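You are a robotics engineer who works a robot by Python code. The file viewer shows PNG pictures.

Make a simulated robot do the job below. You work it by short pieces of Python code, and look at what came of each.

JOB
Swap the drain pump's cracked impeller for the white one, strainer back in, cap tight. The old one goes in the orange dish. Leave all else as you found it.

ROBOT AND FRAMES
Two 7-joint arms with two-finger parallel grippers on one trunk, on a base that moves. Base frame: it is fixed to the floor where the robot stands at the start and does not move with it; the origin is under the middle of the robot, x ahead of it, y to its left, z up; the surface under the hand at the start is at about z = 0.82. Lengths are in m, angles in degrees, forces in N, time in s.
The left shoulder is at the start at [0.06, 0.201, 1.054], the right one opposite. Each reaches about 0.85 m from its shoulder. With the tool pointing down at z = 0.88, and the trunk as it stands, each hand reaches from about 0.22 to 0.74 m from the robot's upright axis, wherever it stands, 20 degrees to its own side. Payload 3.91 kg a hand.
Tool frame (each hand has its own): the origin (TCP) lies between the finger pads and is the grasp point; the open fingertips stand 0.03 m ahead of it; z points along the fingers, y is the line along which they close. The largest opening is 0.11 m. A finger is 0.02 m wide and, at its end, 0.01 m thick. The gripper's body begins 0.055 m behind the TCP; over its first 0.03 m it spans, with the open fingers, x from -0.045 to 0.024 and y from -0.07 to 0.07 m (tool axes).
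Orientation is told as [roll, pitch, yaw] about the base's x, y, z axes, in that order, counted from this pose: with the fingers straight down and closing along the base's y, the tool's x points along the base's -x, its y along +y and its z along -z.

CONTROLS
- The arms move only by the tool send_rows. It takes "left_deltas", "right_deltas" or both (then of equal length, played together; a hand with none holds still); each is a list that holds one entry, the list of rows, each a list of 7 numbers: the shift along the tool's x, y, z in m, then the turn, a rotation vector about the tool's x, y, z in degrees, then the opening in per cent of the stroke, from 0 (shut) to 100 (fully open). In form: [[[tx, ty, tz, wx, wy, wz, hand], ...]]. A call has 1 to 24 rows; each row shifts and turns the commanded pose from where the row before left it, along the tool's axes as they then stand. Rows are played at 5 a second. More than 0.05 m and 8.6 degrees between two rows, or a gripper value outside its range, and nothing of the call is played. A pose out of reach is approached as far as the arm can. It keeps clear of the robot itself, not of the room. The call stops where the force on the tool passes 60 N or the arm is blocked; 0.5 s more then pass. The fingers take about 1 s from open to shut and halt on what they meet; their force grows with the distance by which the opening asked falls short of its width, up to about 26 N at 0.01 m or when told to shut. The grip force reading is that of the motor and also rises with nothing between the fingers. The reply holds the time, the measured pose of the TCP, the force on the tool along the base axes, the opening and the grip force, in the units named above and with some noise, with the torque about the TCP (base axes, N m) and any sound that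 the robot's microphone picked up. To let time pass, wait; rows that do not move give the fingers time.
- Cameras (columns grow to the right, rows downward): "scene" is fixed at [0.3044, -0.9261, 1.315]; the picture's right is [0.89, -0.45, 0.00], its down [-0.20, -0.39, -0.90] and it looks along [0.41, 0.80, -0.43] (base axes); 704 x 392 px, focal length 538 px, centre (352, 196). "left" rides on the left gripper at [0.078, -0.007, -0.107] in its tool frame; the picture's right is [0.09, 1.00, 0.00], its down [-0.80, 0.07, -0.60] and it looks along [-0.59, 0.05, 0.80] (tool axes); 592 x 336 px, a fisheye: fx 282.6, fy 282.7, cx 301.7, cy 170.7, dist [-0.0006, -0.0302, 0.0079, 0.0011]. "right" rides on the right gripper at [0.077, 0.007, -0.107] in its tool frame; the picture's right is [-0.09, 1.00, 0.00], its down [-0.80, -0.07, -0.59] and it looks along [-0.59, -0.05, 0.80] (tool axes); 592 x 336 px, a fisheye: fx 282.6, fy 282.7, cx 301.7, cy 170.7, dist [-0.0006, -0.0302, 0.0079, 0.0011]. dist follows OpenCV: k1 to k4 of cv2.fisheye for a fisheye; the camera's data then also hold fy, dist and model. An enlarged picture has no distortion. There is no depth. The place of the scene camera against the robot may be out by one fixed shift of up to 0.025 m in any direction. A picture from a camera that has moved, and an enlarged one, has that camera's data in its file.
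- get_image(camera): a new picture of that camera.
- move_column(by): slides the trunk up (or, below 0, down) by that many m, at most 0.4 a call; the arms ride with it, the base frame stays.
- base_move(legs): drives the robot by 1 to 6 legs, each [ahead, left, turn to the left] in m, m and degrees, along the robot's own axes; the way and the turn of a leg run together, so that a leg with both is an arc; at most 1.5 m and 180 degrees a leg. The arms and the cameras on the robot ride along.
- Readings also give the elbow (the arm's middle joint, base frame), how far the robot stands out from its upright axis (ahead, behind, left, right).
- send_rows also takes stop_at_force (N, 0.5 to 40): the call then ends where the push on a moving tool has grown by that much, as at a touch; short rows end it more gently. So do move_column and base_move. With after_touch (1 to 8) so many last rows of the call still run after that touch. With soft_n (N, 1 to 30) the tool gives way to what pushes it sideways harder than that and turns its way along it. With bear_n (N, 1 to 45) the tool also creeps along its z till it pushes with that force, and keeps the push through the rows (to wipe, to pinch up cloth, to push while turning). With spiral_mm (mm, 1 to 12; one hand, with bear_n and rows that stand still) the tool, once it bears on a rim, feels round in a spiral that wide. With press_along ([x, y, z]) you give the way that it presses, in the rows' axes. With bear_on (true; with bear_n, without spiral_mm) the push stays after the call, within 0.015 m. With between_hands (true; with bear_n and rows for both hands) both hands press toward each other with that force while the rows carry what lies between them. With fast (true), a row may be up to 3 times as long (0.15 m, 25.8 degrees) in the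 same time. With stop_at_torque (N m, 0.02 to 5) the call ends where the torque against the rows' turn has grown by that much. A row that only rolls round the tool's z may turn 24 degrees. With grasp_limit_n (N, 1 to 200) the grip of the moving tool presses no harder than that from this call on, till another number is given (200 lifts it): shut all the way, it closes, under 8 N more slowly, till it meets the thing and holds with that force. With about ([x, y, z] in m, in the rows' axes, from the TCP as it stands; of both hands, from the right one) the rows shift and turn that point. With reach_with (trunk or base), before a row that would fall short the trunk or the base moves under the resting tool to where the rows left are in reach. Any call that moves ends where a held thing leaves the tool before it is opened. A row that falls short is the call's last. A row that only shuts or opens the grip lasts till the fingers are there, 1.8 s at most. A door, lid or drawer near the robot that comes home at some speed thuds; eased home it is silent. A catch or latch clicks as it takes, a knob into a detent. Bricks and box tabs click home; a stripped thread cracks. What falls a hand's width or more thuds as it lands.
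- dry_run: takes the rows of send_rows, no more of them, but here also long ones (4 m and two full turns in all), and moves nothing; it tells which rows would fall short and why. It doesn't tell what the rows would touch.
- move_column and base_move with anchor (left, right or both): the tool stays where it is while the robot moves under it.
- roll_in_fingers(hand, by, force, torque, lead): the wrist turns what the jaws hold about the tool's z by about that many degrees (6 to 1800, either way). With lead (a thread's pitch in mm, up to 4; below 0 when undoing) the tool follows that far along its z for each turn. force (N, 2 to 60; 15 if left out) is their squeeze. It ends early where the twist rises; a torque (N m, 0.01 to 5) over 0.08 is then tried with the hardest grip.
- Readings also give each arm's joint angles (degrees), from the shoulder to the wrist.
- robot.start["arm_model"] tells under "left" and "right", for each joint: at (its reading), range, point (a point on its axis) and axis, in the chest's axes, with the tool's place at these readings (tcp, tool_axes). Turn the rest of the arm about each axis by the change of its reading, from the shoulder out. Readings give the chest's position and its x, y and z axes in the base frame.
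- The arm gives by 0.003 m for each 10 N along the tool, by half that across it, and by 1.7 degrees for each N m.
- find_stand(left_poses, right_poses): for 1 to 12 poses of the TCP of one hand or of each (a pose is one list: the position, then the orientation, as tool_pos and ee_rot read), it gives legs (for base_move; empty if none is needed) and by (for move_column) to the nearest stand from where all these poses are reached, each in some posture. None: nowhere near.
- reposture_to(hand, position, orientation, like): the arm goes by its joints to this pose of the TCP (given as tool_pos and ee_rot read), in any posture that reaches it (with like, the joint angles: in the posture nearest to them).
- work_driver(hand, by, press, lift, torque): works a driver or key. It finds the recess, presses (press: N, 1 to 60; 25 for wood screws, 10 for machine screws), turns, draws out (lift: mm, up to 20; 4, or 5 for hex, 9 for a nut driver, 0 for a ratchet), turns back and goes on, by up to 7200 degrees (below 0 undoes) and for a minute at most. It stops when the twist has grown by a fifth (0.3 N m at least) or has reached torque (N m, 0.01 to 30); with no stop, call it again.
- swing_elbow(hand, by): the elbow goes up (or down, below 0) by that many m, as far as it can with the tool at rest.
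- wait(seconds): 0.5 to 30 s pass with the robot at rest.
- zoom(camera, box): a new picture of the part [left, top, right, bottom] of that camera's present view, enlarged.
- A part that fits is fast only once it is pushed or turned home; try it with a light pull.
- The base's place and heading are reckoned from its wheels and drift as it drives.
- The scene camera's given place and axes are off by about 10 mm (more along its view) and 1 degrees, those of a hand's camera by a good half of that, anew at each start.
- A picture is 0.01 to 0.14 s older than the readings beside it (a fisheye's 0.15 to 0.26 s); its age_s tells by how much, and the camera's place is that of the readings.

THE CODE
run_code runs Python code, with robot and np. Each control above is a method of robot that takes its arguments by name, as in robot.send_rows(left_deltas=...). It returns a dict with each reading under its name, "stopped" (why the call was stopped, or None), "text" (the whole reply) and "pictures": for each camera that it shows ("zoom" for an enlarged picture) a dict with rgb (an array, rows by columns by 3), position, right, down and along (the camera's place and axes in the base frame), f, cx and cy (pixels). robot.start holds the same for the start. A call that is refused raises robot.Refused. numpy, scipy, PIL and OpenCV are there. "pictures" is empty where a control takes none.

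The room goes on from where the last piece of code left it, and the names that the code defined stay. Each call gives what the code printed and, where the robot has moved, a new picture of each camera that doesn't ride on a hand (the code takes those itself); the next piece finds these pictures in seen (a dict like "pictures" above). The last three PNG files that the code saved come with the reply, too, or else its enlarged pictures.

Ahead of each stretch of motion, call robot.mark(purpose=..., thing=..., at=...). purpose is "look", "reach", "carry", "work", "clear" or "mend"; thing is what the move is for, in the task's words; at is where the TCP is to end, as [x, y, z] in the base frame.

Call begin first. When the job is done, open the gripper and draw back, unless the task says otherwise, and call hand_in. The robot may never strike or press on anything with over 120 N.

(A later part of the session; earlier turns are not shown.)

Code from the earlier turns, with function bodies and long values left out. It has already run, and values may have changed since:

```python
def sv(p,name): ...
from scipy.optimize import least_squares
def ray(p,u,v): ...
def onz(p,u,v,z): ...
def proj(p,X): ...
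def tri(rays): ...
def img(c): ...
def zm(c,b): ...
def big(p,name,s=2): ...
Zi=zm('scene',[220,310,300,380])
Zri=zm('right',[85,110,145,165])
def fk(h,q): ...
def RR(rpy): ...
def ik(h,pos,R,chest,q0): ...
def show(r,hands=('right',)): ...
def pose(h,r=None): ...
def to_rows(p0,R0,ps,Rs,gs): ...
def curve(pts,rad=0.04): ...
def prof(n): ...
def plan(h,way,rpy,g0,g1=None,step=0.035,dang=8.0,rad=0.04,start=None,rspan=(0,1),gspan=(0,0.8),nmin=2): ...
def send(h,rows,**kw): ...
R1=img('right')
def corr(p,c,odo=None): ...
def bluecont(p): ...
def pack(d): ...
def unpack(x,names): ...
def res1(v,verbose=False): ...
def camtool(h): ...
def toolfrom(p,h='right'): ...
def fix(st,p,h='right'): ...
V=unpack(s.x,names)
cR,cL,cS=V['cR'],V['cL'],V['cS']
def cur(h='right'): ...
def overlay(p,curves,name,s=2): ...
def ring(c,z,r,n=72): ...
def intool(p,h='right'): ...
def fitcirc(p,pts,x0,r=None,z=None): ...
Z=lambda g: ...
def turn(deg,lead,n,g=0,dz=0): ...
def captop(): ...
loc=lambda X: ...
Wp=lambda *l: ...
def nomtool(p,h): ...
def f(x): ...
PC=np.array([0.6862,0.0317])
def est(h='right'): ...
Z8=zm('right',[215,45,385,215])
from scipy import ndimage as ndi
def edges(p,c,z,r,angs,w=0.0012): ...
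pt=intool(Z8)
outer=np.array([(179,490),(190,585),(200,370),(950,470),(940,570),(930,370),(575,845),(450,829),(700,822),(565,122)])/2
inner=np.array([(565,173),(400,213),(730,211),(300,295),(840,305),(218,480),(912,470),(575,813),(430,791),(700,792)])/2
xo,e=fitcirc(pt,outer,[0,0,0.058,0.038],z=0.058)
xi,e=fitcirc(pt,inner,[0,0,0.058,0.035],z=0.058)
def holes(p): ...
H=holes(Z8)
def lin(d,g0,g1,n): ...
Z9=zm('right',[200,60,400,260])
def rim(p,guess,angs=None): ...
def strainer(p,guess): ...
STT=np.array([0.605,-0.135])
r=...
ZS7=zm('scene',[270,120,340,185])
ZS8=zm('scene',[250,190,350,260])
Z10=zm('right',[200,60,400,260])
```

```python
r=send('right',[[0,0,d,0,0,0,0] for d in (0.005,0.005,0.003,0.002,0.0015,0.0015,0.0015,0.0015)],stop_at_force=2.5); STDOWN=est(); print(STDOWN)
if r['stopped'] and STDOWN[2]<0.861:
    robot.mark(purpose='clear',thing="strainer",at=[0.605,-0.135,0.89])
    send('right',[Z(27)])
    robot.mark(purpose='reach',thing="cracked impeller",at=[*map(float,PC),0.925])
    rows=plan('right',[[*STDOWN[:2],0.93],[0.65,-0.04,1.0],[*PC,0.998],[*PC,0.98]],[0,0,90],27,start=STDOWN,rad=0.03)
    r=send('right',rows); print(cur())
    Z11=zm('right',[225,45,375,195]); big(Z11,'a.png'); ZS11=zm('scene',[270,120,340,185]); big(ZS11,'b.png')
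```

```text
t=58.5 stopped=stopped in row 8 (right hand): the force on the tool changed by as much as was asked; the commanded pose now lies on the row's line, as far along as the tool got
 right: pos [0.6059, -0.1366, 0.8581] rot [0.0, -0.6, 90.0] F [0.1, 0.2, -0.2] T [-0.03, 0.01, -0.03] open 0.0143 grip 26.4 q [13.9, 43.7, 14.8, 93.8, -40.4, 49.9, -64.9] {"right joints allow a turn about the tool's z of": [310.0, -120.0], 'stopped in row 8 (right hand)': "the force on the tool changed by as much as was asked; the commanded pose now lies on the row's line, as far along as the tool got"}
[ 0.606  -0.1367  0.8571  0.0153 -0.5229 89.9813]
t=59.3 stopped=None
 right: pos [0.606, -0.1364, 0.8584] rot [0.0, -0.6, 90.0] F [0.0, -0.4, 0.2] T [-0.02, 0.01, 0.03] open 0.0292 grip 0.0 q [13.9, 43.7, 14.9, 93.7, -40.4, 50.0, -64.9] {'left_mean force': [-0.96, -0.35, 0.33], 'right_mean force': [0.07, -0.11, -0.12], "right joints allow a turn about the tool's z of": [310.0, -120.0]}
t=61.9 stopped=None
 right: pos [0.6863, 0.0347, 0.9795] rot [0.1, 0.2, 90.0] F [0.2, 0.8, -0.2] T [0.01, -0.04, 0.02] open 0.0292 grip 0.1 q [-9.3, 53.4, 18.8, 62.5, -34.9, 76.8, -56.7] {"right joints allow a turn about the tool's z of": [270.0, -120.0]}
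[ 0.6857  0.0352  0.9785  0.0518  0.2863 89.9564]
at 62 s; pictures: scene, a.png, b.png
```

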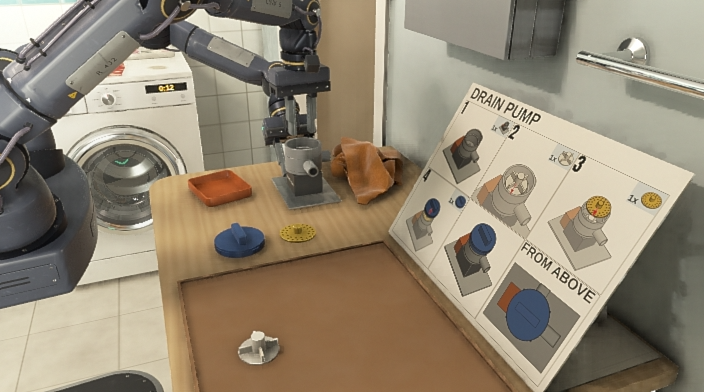

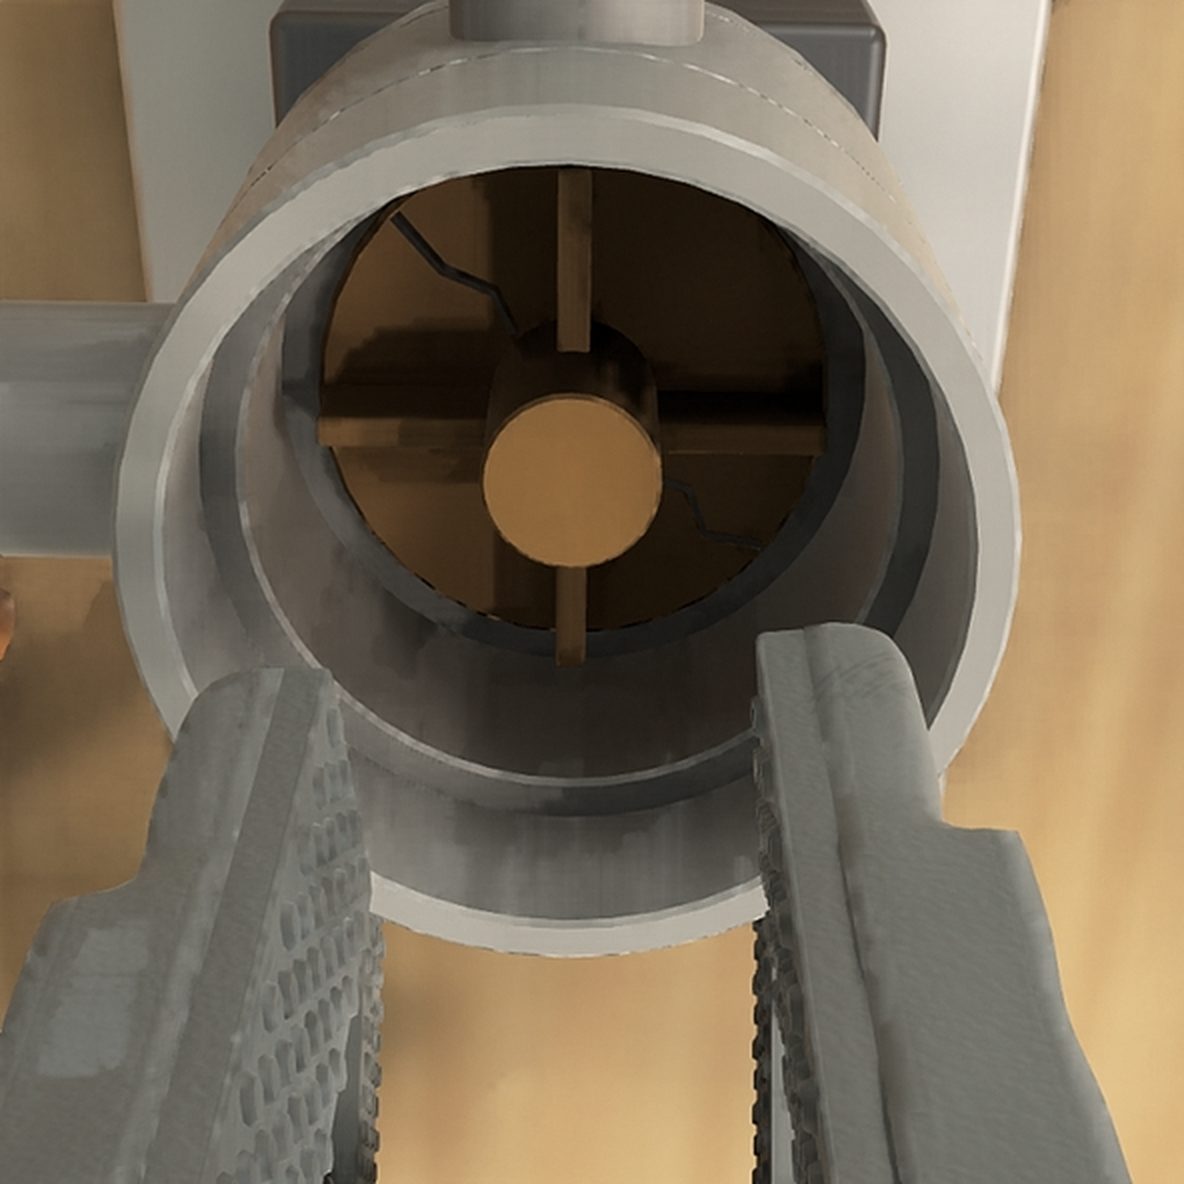

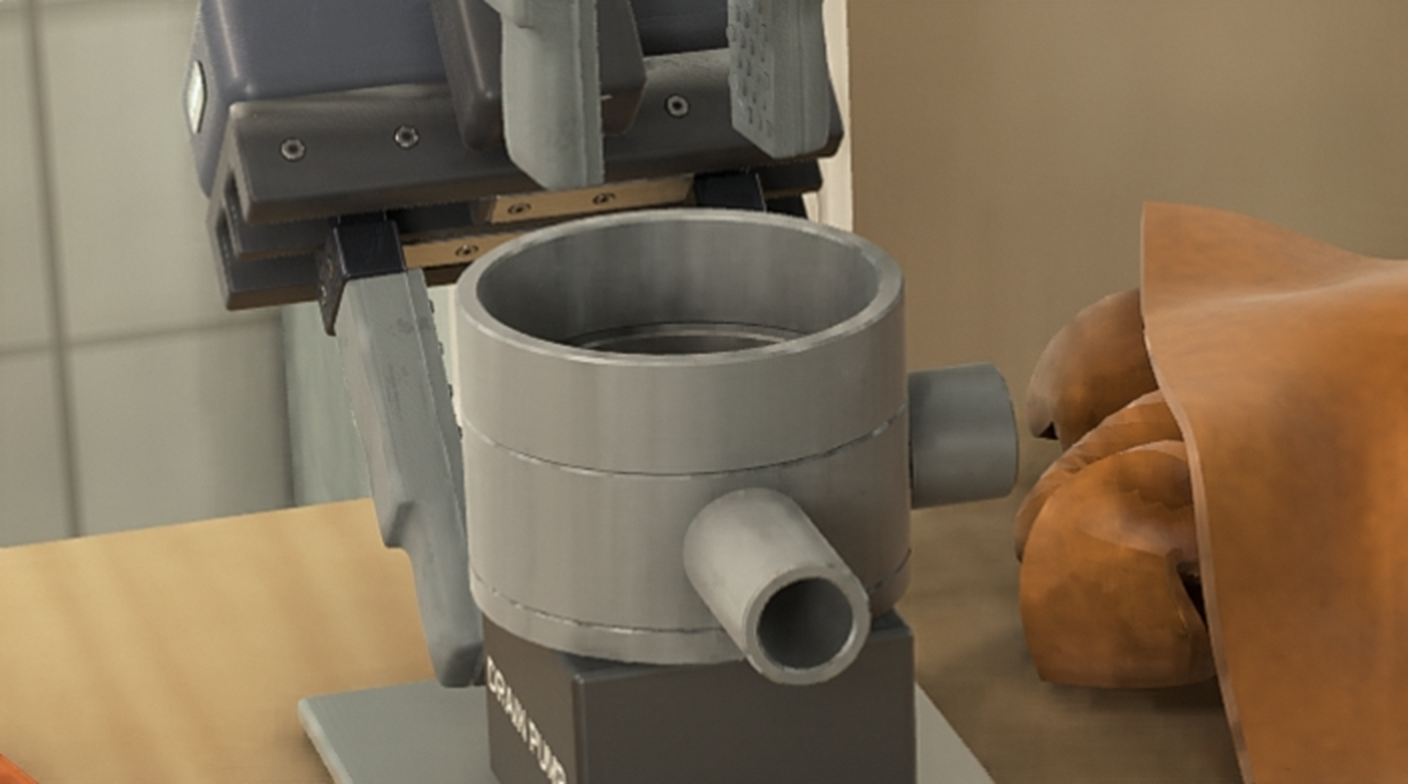

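```python
x,e=rim(Z11,[0.004,0,0.052]); print(x,e); pt=intool(Z11)
def onaxis(p,u,v,c):
    o,d=ray(p,u,v); t=((np.array(c[:2])-o[:2])@d[:2])/(d[:2]@d[:2]); return o+d*t
hub=onaxis(pt,573/2,481/2,x); print('hub top',hub,np.linalg.norm(onz(pt,483/2,481/2,hub[2])-onz(pt,664/2,481/2,hub[2])))
vt=onaxis(pt,573/2,436/2,x); print('vane top',vt,onz(pt,318/2,432/2,vt[2]),onz(pt,825/2,440/2,vt[2]),onz(pt,570/2,666/2,vt[2]))
pts=np.array([(320,375),(345,275),(800,275),(827,375),(800,510),(700,600),(620,628),(500,620),(400,565)])/2
for z in [0.096,0.098,0.1]: print('disc',fitcirc(pt,pts,[0,0,z,0.027],z=z))
pts=np.array([(242,470),(290,640),(420,742),(570,778),(720,748),(880,570),(898,470)])/2
for z in [0.068,0.07,0.072]: print('ledge',fitcirc(pt,pts,[0,0,z,0.027],z=z))
a=corr(Zi,cS);b=corr(Zri,cR,V['o0'])
for nm,u,w in [('hub',(339.5,145),(564,707)),('vane -x top',(235,211),(527,473)),('vane +x top',(450,158),(722,833)),('vane -y top',(368,259),(425,660)),('vane +y top',(320,120),(834,659)),('vane -x bot',(240,249),(592,437))]:
    print(nm,tri([ray(a,*u),ray(b,w[0]/2,w[1]/2)]))
```

```text
[0.0036 0.0009 0.0535] 0.37
hub top [0.0036 0.001  0.0761] 0.01665424826855438
vane top [0.0036 0.0009 0.0873] [ 0.0061 -0.0236  0.0873] [0.0011 0.0251 0.0873] [-0.0208 -0.0018  0.0873]
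disc (array([0.0038, 0.0009, 0.096 , 0.0252]), np.float64(0.195))
disc (array([0.0031, 0.0008, 0.098 , 0.0255]), np.float64(0.197))
disc (array([0.0024, 0.0007, 0.1   , 0.0258]), np.float64(0.199))
ledge (array([0.0056, 0.001 , 0.068 , 0.0288]), np.float64(0.246))
ledge (array([0.0048, 0.0009, 0.07  , 0.0292]), np.float64(0.249))
ledge (array([0.0039, 0.0008, 0.072 , 0.0295]), np.float64(0.252))
hub (array([ 0.4494, -0.4084,  0.852 ]), [0.00010138760091437154, 0.00010138760091434623])
vane -x top (array([ 0.4248, -0.4061,  0.8406]), [0.00023446761288473879, 0.0002344676128846714])
vane +x top (array([ 0.4742, -0.4103,  0.8404]), [6.243708925405332e-05, 6.243708925413972e-05])
vane -y top (array([ 0.4474, -0.4334,  0.84  ]), [5.287325454953026e-05, 5.287325454947952e-05])
vane +y top (array([ 0.4516, -0.3836,  0.8399]), [9.394721791070157e-05, 9.394721791100341e-05])
vane -x bot (array([ 0.4252, -0.406 ,  0.8295]), [1.612193173333067e-06, 1.6121931732839482e-06])
at 62 s; pictures: none, as the robot has not moved
```

```python
r=send('right',[[0.0015,0.0004,0.007,0,0,0,23.5],[0.001,0.0003,0.013,0,0,0,23.5],[0,0,0.013,0,0,0,23.5],[0,0,0.007,0,0,0,23.5]])
Z12=zm('right',[200,60,400,260]); x,e=rim(Z12,[0,0,0.0135]); print(x,e); pt=intool(Z12)
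overlay(pt,[ring(x,x[2],0.0375),ring(x,x[2],0.0333),ring(x,x[2]+0.0226,0.0083,24)],'a.png')
```

```text
t=63.0 stopped=None
 right: pos [0.6842, 0.0315, 0.9379] rot [0.1, 0.2, 90.0] F [0.1, -0.4, -1.4] T [0.0, 0.03, 0.02] open 0.0265 grip 0.1 q [-7.8, 55.6, 17.7, 65.7, -36.0, 71.3, -55.9] {"right joints allow a turn about the tool's z of": [270.0, -120.0]}
[ 0.0012 -0.0003  0.0118] 0.4
at 63 s; pictures: scene, a.png
```

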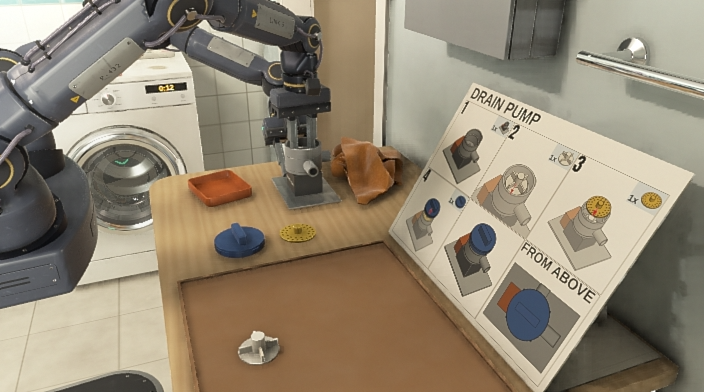

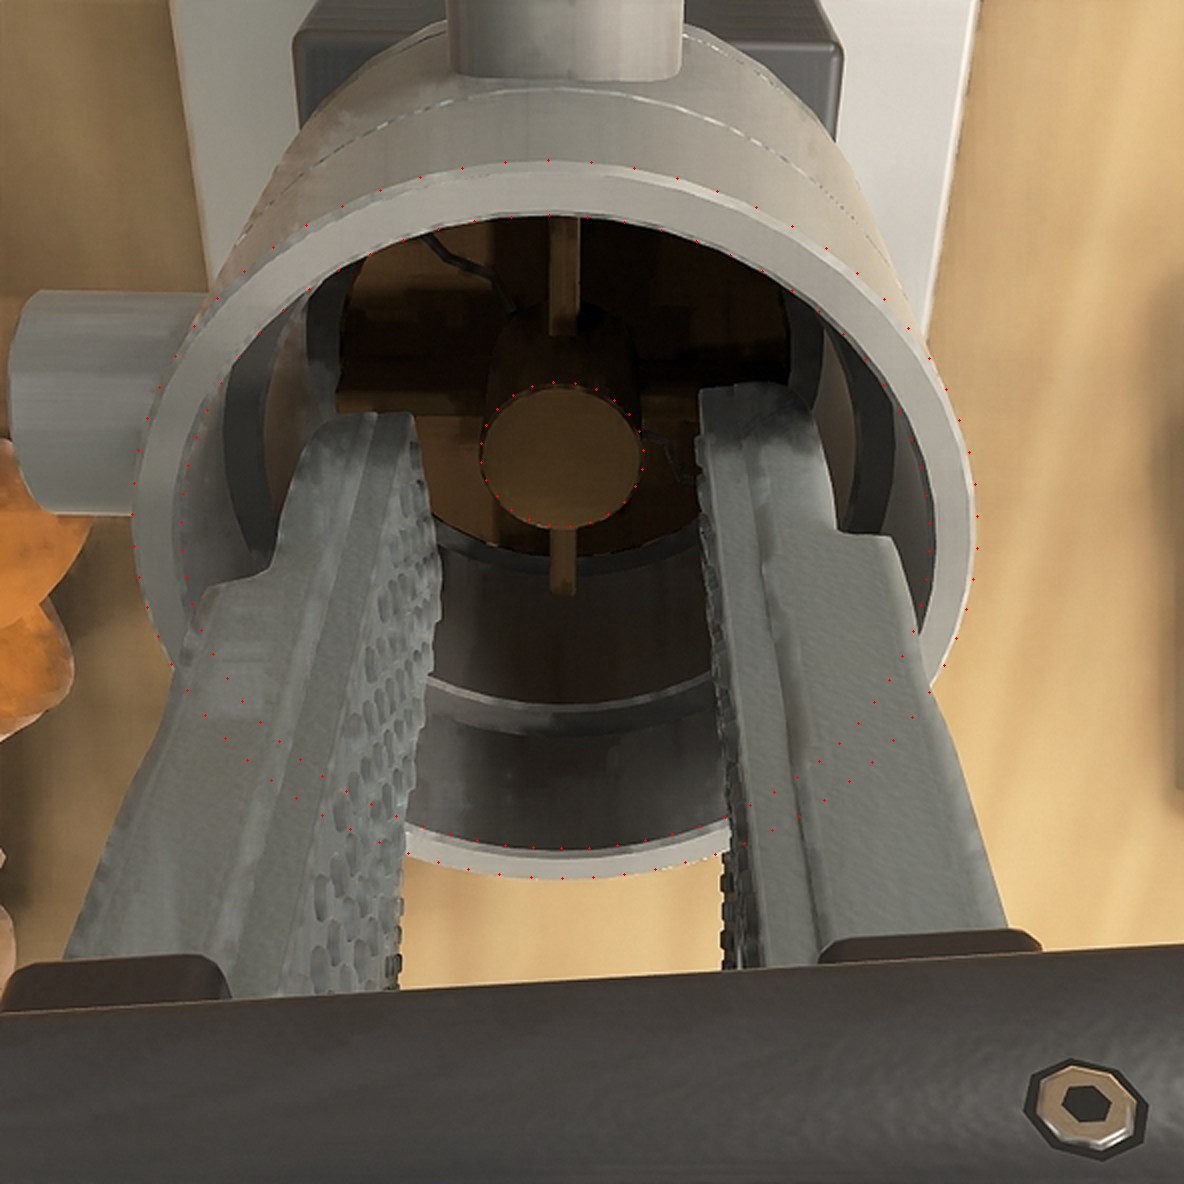

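```python
r=send('right',lin([0.0008,-0.0002,0.014],23.5,23.5,4),stop_at_force=5)
if not r['stopped']:
    r=send('right',[Z(0),Z(0),Z(0)]); IMP_IN=est(); print(IMP_IN)
Z13=zm('right',[200,60,400,260]); x13,e=rim(Z13,[0.0004,0,-0.002],np.arange(-90,91,5)); print(x13,e); pt=intool(Z13); x=x13
overlay(pt,[ring(x,x[2],0.0375),ring(x,x[2],0.0333),ring(x,x[2]+0.0226,0.0083,24)],'a.png')
ZS13=zm('scene',[270,110,340,175]); big(ZS13,'b.png')
```

```text
t=64.1 stopped=None
 right: pos [0.6856, 0.031, 0.9248] rot [0.1, 0.2, 90.0] F [-0.4, 0.0, 0.5] T [0.01, -0.01, 0.02] open 0.0265 grip 0.0 q [-7.5, 56.6, 17.3, 66.3, -36.3, 69.7, -55.7] {"right joints allow a turn about the tool's z of": [270.0, -120.0]}
t=65.3 stopped=None
 right: pos [0.6856, 0.0306, 0.9251] rot [0.1, 0.2, 90.0] F [0.4, -0.8, 1.3] T [-0.04, -0.01, -0.03] open 0.0153 grip 25.8 q [-7.4, 56.5, 17.3, 66.3, -36.3, 69.7, -55.7] {'left_mean force': [-0.79, -1.74, -0.38], 'right_mean force': [0.69, -0.07, 0.25], "right joints allow a turn about the tool's z of": [270.0, -120.0]}
[ 0.6852  0.0302  0.9248  0.011   0.2172 89.9571]
[ 0.     -0.0002 -0.0031] 0.36
at 65 s; pictures: scene, a.png, b.png
```

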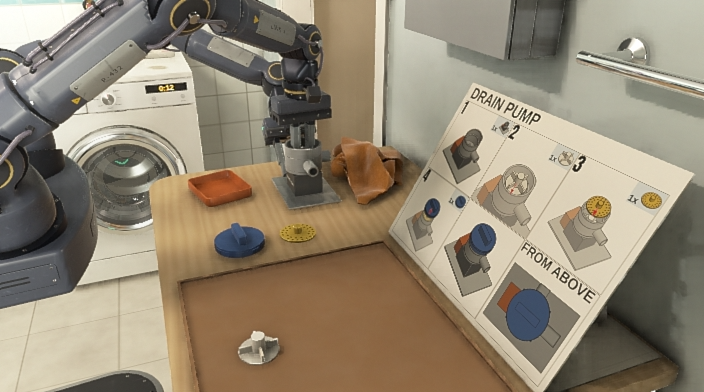

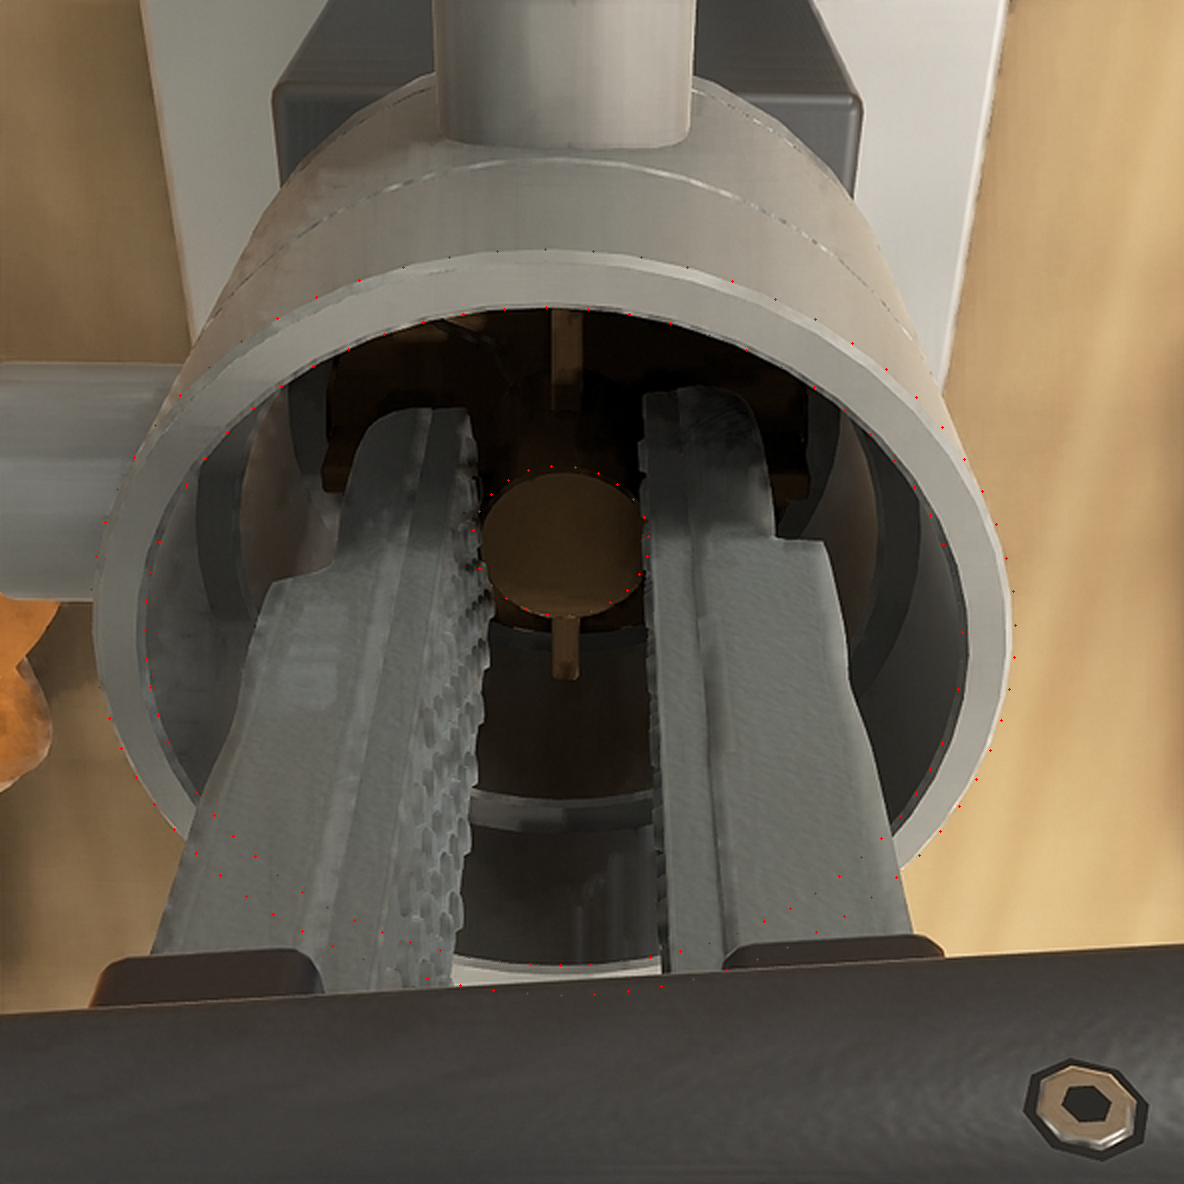

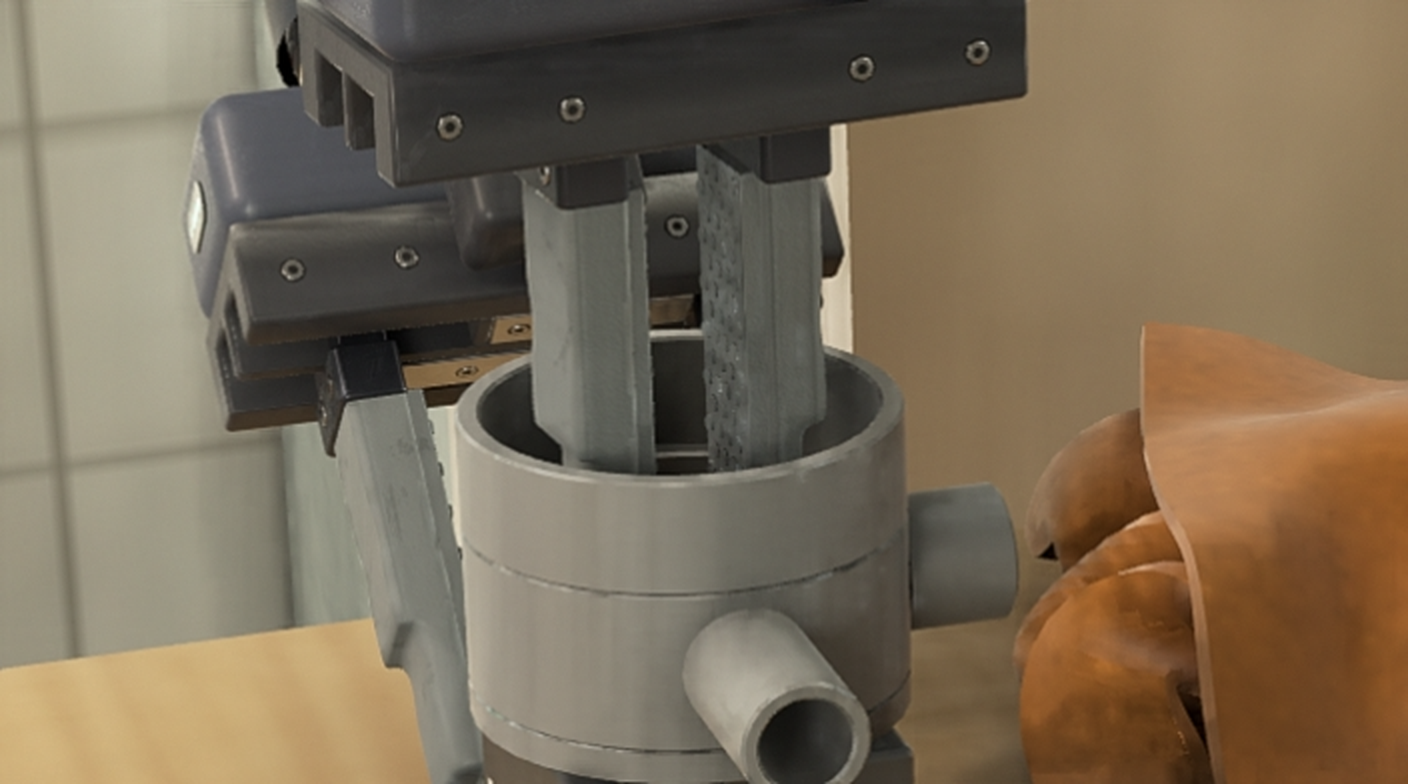

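```python
robot.mark(purpose='work',thing="cracked impeller",at=[0.6855,0.0305,0.945])
r=send('right',[[0,0,-0.0015,0,0,0,0]]*4,stop_at_force=18); print(r['text'][-600:] if 'sound' in r['text'] else '')
Z14=zm('right',[200,60,400,260]); big(Z14,'a.png'); ZS14=zm('scene',[265,110,345,215]); big(ZS14,'b.png')
```

```text
t=66.6 stopped=None
 right: pos [0.6858, 0.0304, 0.9323] rot [0.1, 0.2, 90.0] F [0.2, 0.0, -1.2] T [-0.03, 0.0, 0.0] open 0.0153 grip 25.6 q [-7.6, 56.0, 17.5, 66.1, -36.1, 70.3, -55.9] {"right joints allow a turn about the tool's z of": [270.0, -120.0]}
at 67 s; pictures: scene, a.png, b.png
```

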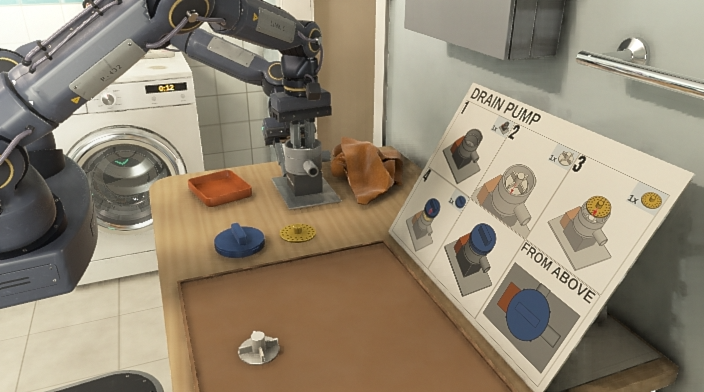

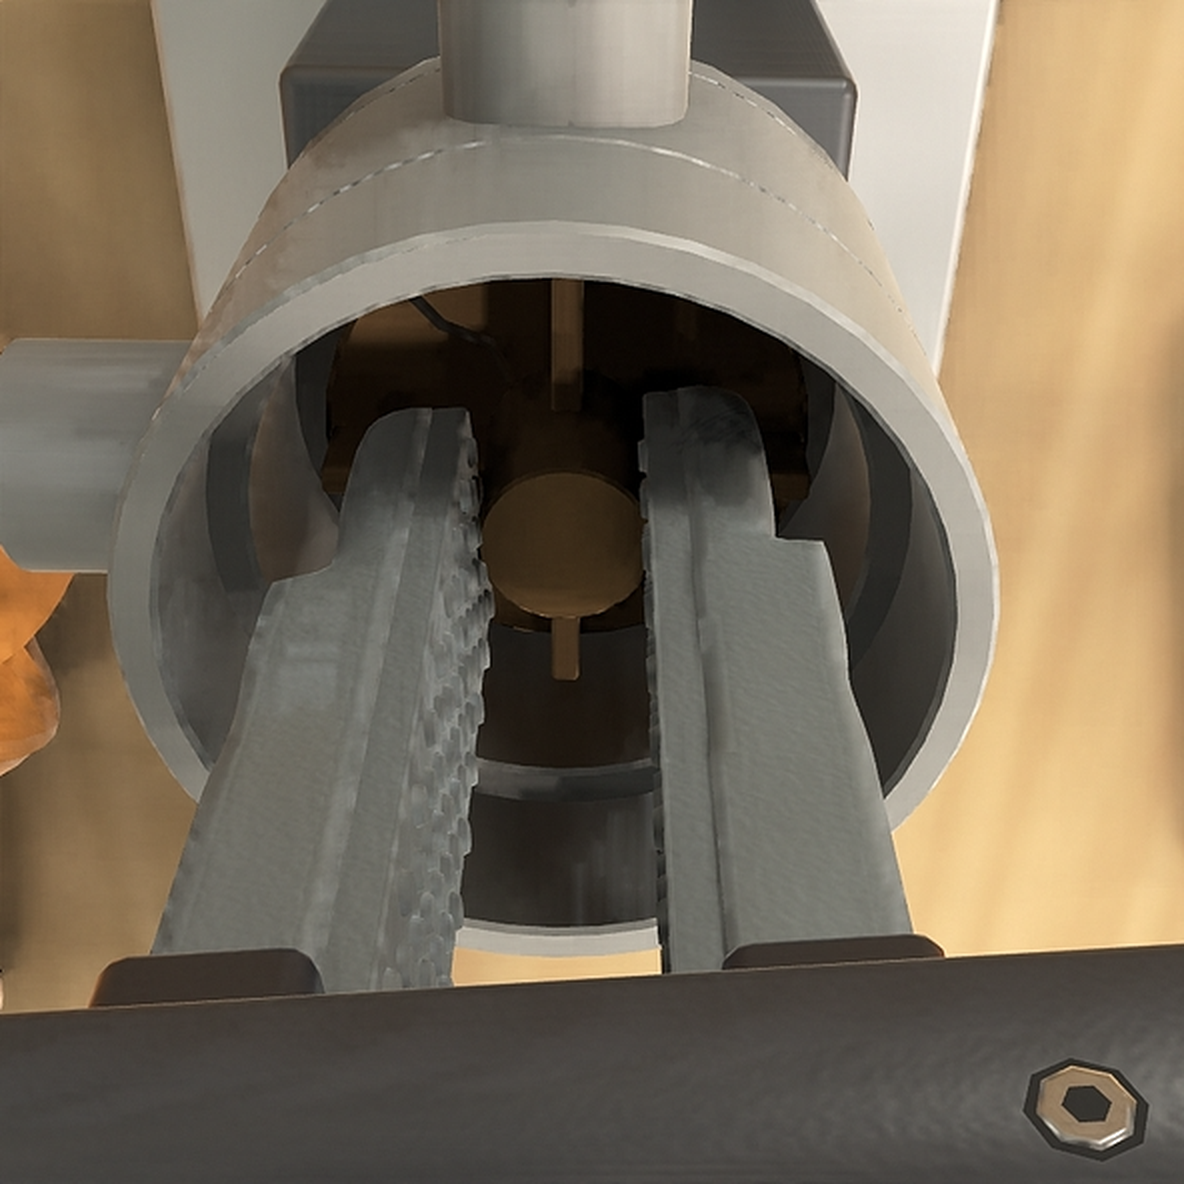

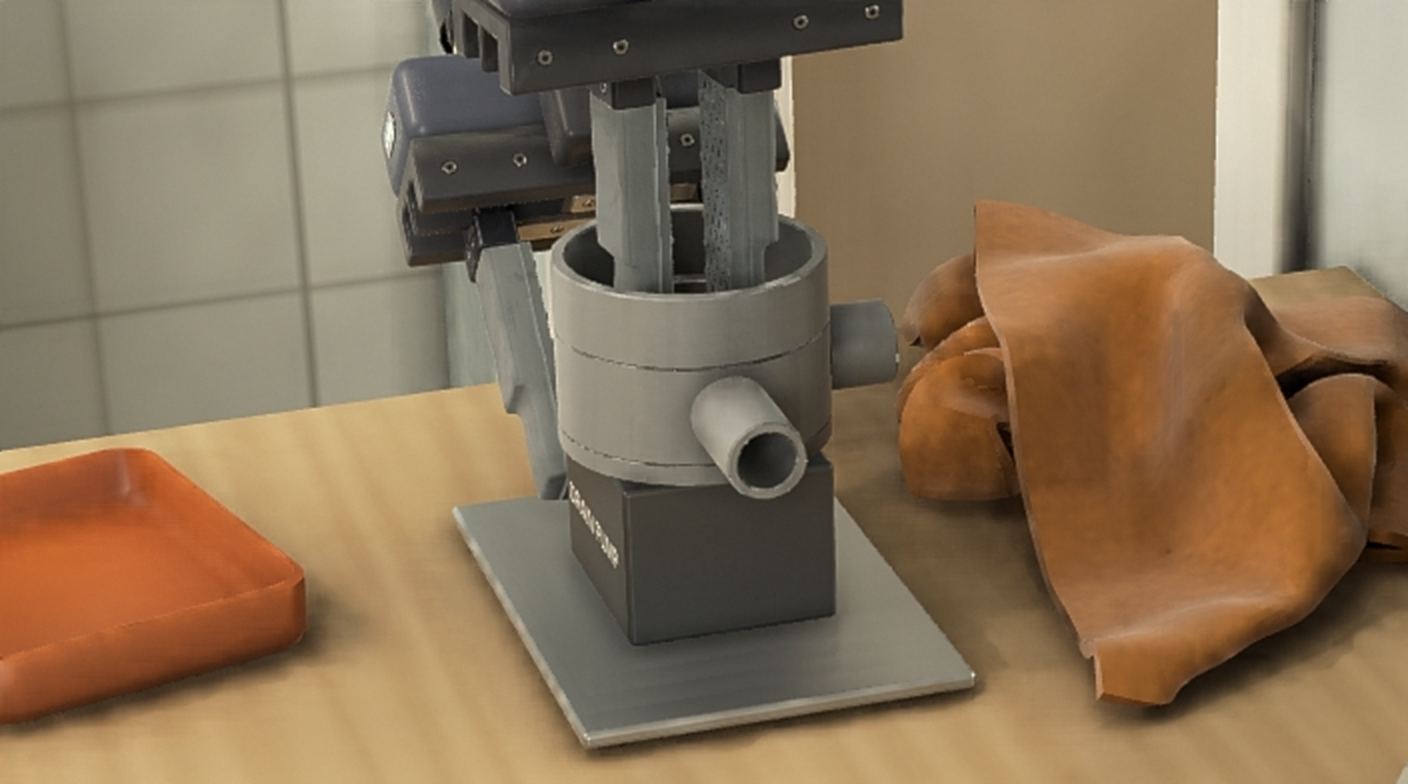

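```python
p=corr(R1,cR,V['o1']); D=np.array([onz(p,u/2,v/2,0.838) for u,v in [(665,130),(849,98),(860,240),(696,273)]]); print(D); DC=D.mean(0)[:2]; print(DC)
robot.mark(purpose='carry',thing="cracked impeller",at=[*map(float,DC),0.869])
st=est()
rows=plan('right',[[st[0],st[1],1.005],[0.63,0.052,1.003]],[0,0,90],0,start=st,rad=0.022,step=0.022)
r=send('right',rows)
R15=img('right'); big(R15,'a.png'); uv=proj(corr(R15,cR),[*PC,0.89])[0]; print(uv)
Z15=zm('right',[uv[0]-40,uv[1]-40,uv[0]+40,uv[1]+40]); big(Z15,'b.png')
Z16=zm('right',[200,60,400,260]); big(Z16,'c.png')
```

```text
[[0.481  0.0359 0.838 ]
 [0.4609 0.1543 0.838 ]
 [0.5629 0.173  0.838 ]
 [0.5832 0.0537 0.838 ]]
[0.522  0.1042]
t=68.5 stopped=None
 right: pos [0.6305, 0.0537, 1.0029] rot [0.1, 0.2, 90.0] F [1.0, 0.1, -0.7] T [0.0, -0.01, -0.01] open 0.0153 grip 25.8 q [-11.0, 45.5, 21.0, 75.0, -34.2, 74.7, -49.6] {"right joints allow a turn about the tool's z of": [280.0, -130.0]}
[223.2329  72.1995]
at 69 s; pictures: scene, a.png, b.png, c.png
```

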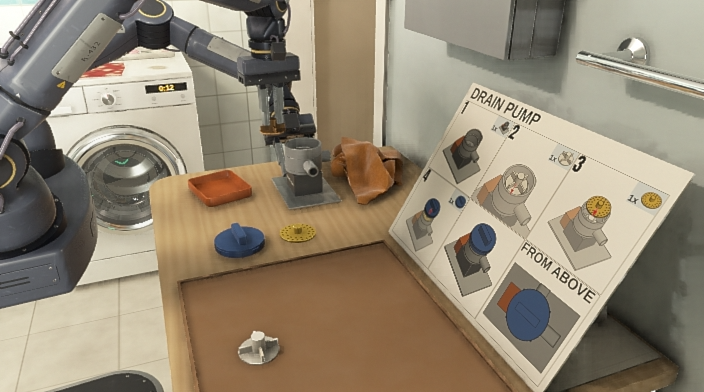

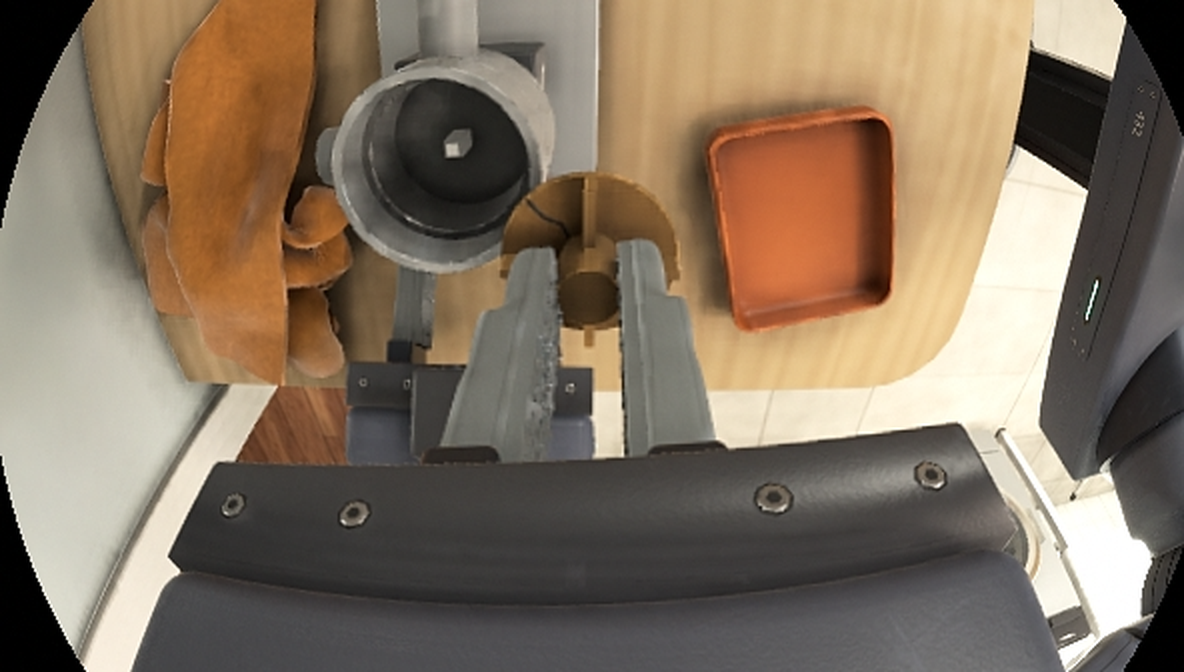

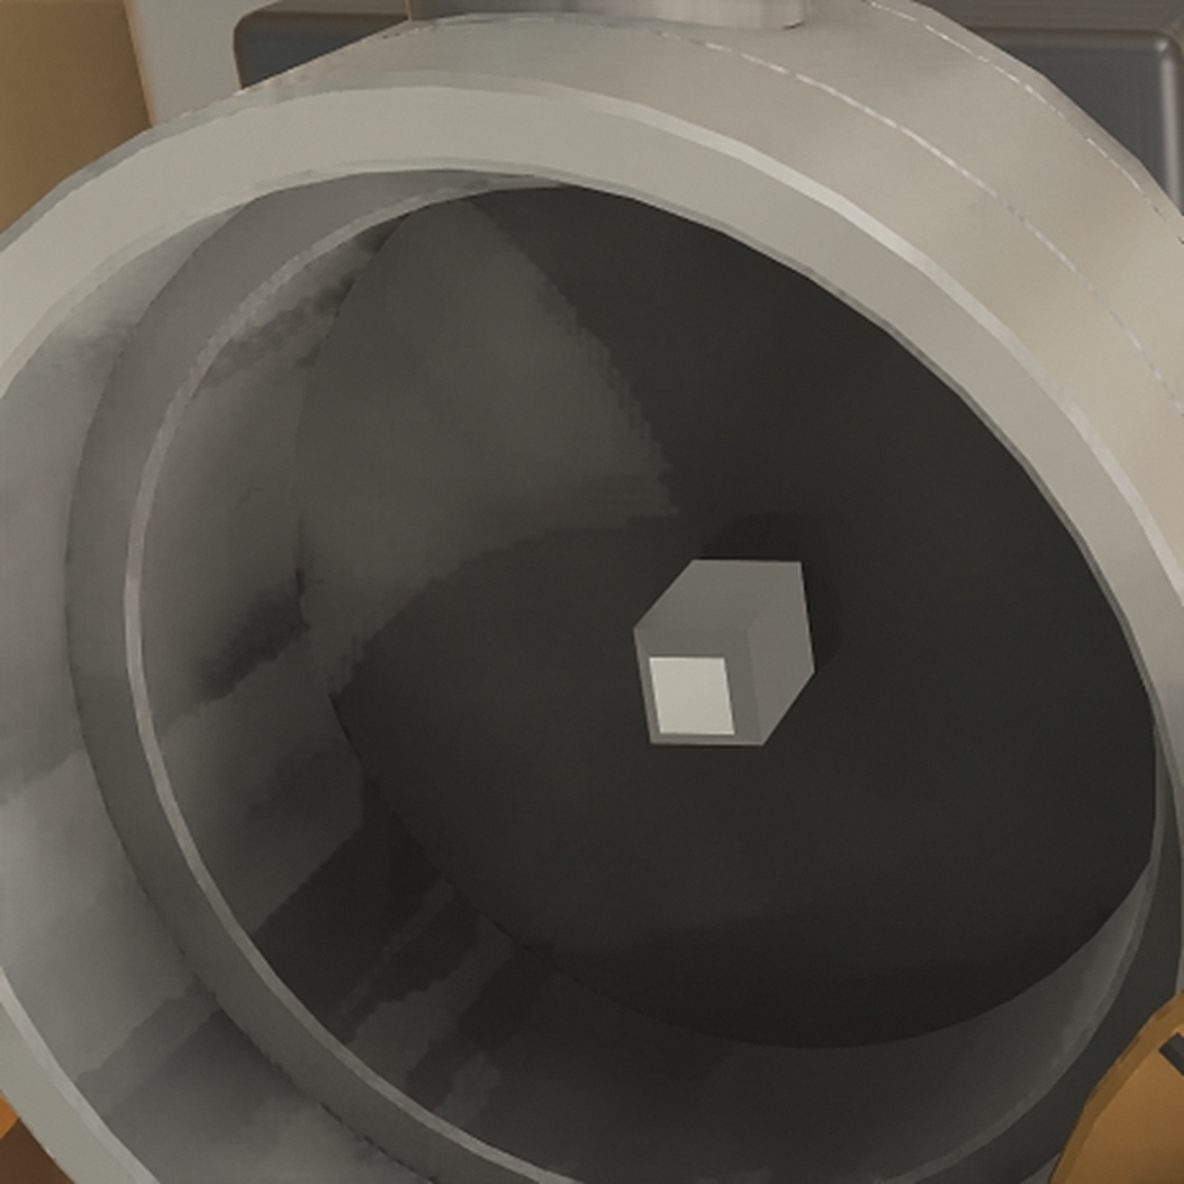

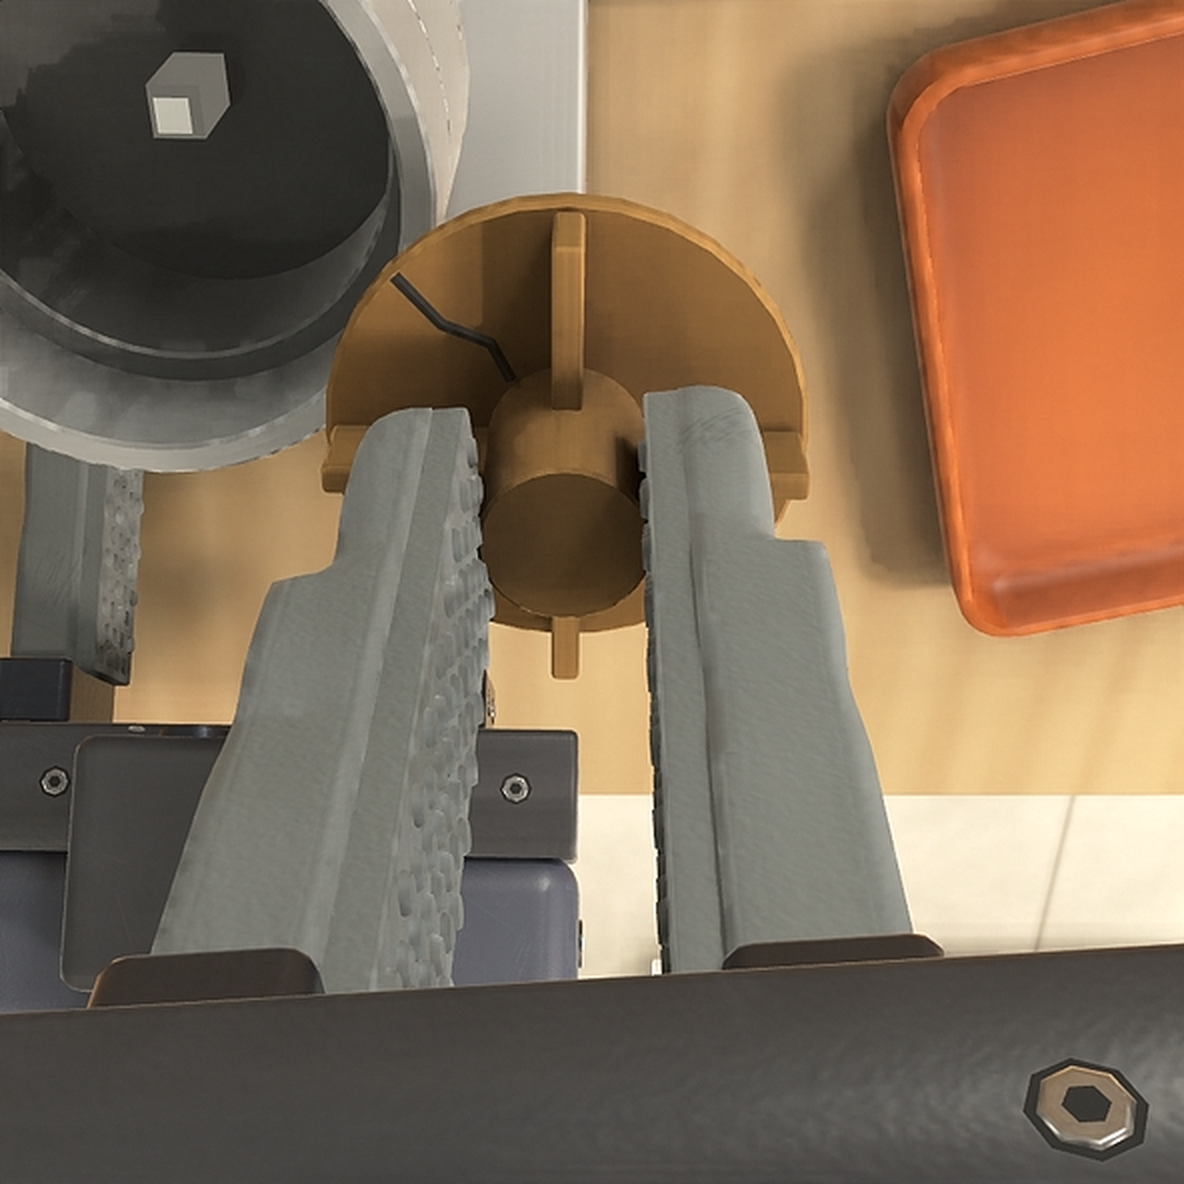

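```python
p=corr(Z15,cR); sq=np.array([onz(p,u/2,v/2,0.892) for u,v in [(634,628),(748,630),(762,745),(651,743)]]); print(sq,sq.mean(0),[np.degrees(np.arctan2(*(sq[(i+1)%4]-sq[i])[[1,0]]))%90-90 for i in range(4)])
st=est()
rows=plan('right',[[0.535,0.098,0.985],[*DC,0.93],[*DC,0.882]],[0,0,90],0,start=st,rad=0.04)
r=send('right',rows)
r=send('right',[[0,0,d,0,0,0,0] for d in (0.004,0.003,0.002,0.0015,0.0015,0.0015,0.0015,0.0015,0.0015,0.0015)],stop_at_force=2.5); print(est())
Z17=zm('right',[170,30,430,290]); big(Z17,'a.png'); big(zm('scene',[175,150,265,215]),'b.png')
```

```text
[[0.6861 0.0295 0.892 ]
 [0.679  0.0303 0.892 ]
 [0.6798 0.0374 0.892 ]
 [0.6869 0.0367 0.892 ]] [0.6829 0.0335 0.892 ] [np.float64(-5.9349533654738025), np.float64(-6.787824327099656), np.float64(-5.982028856454036), np.float64(-6.426169357165151)]
t=70.5 stopped=None
 right: pos [0.5216, 0.1049, 0.883] rot [-0.2, 0.0, 90.0] F [0.8, 0.5, -1.0] T [-0.01, -0.01, 0.0] open 0.0153 grip 26.1 q [-17.9, 48.8, 16.5, 100.8, -40.4, 49.9, -28.5] {"right joints allow a turn about the tool's z of": [280.0, -160.0]}
t=72.7 stopped=stopped in row 8 (right hand): the force on the tool changed by as much as was asked; the commanded pose now lies on the row's line, as far along as the tool got
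 right: pos [0.5227, 0.1033, 0.8701] rot [-0.2, 0.0, 90.1] F [0.1, -0.9, 0.1] T [-0.01, 0.01, -0.01] open 0.0153 grip 25.7 q [-17.9, 50.4, 15.6, 101.0, -41.4, 48.1, -27.9] {"right joints allow a turn about the tool's z of": [280.0, -160.0], 'stopped in row 8 (right hand)': "the force on the tool changed by as much as was asked; the commanded pose now lies on the row's line, as far along as the tool got"}
[ 0.5223  0.103   0.8703 -0.2423  0.0044 90.0403]
at 73 s; pictures: scene, a.png, b.png
```

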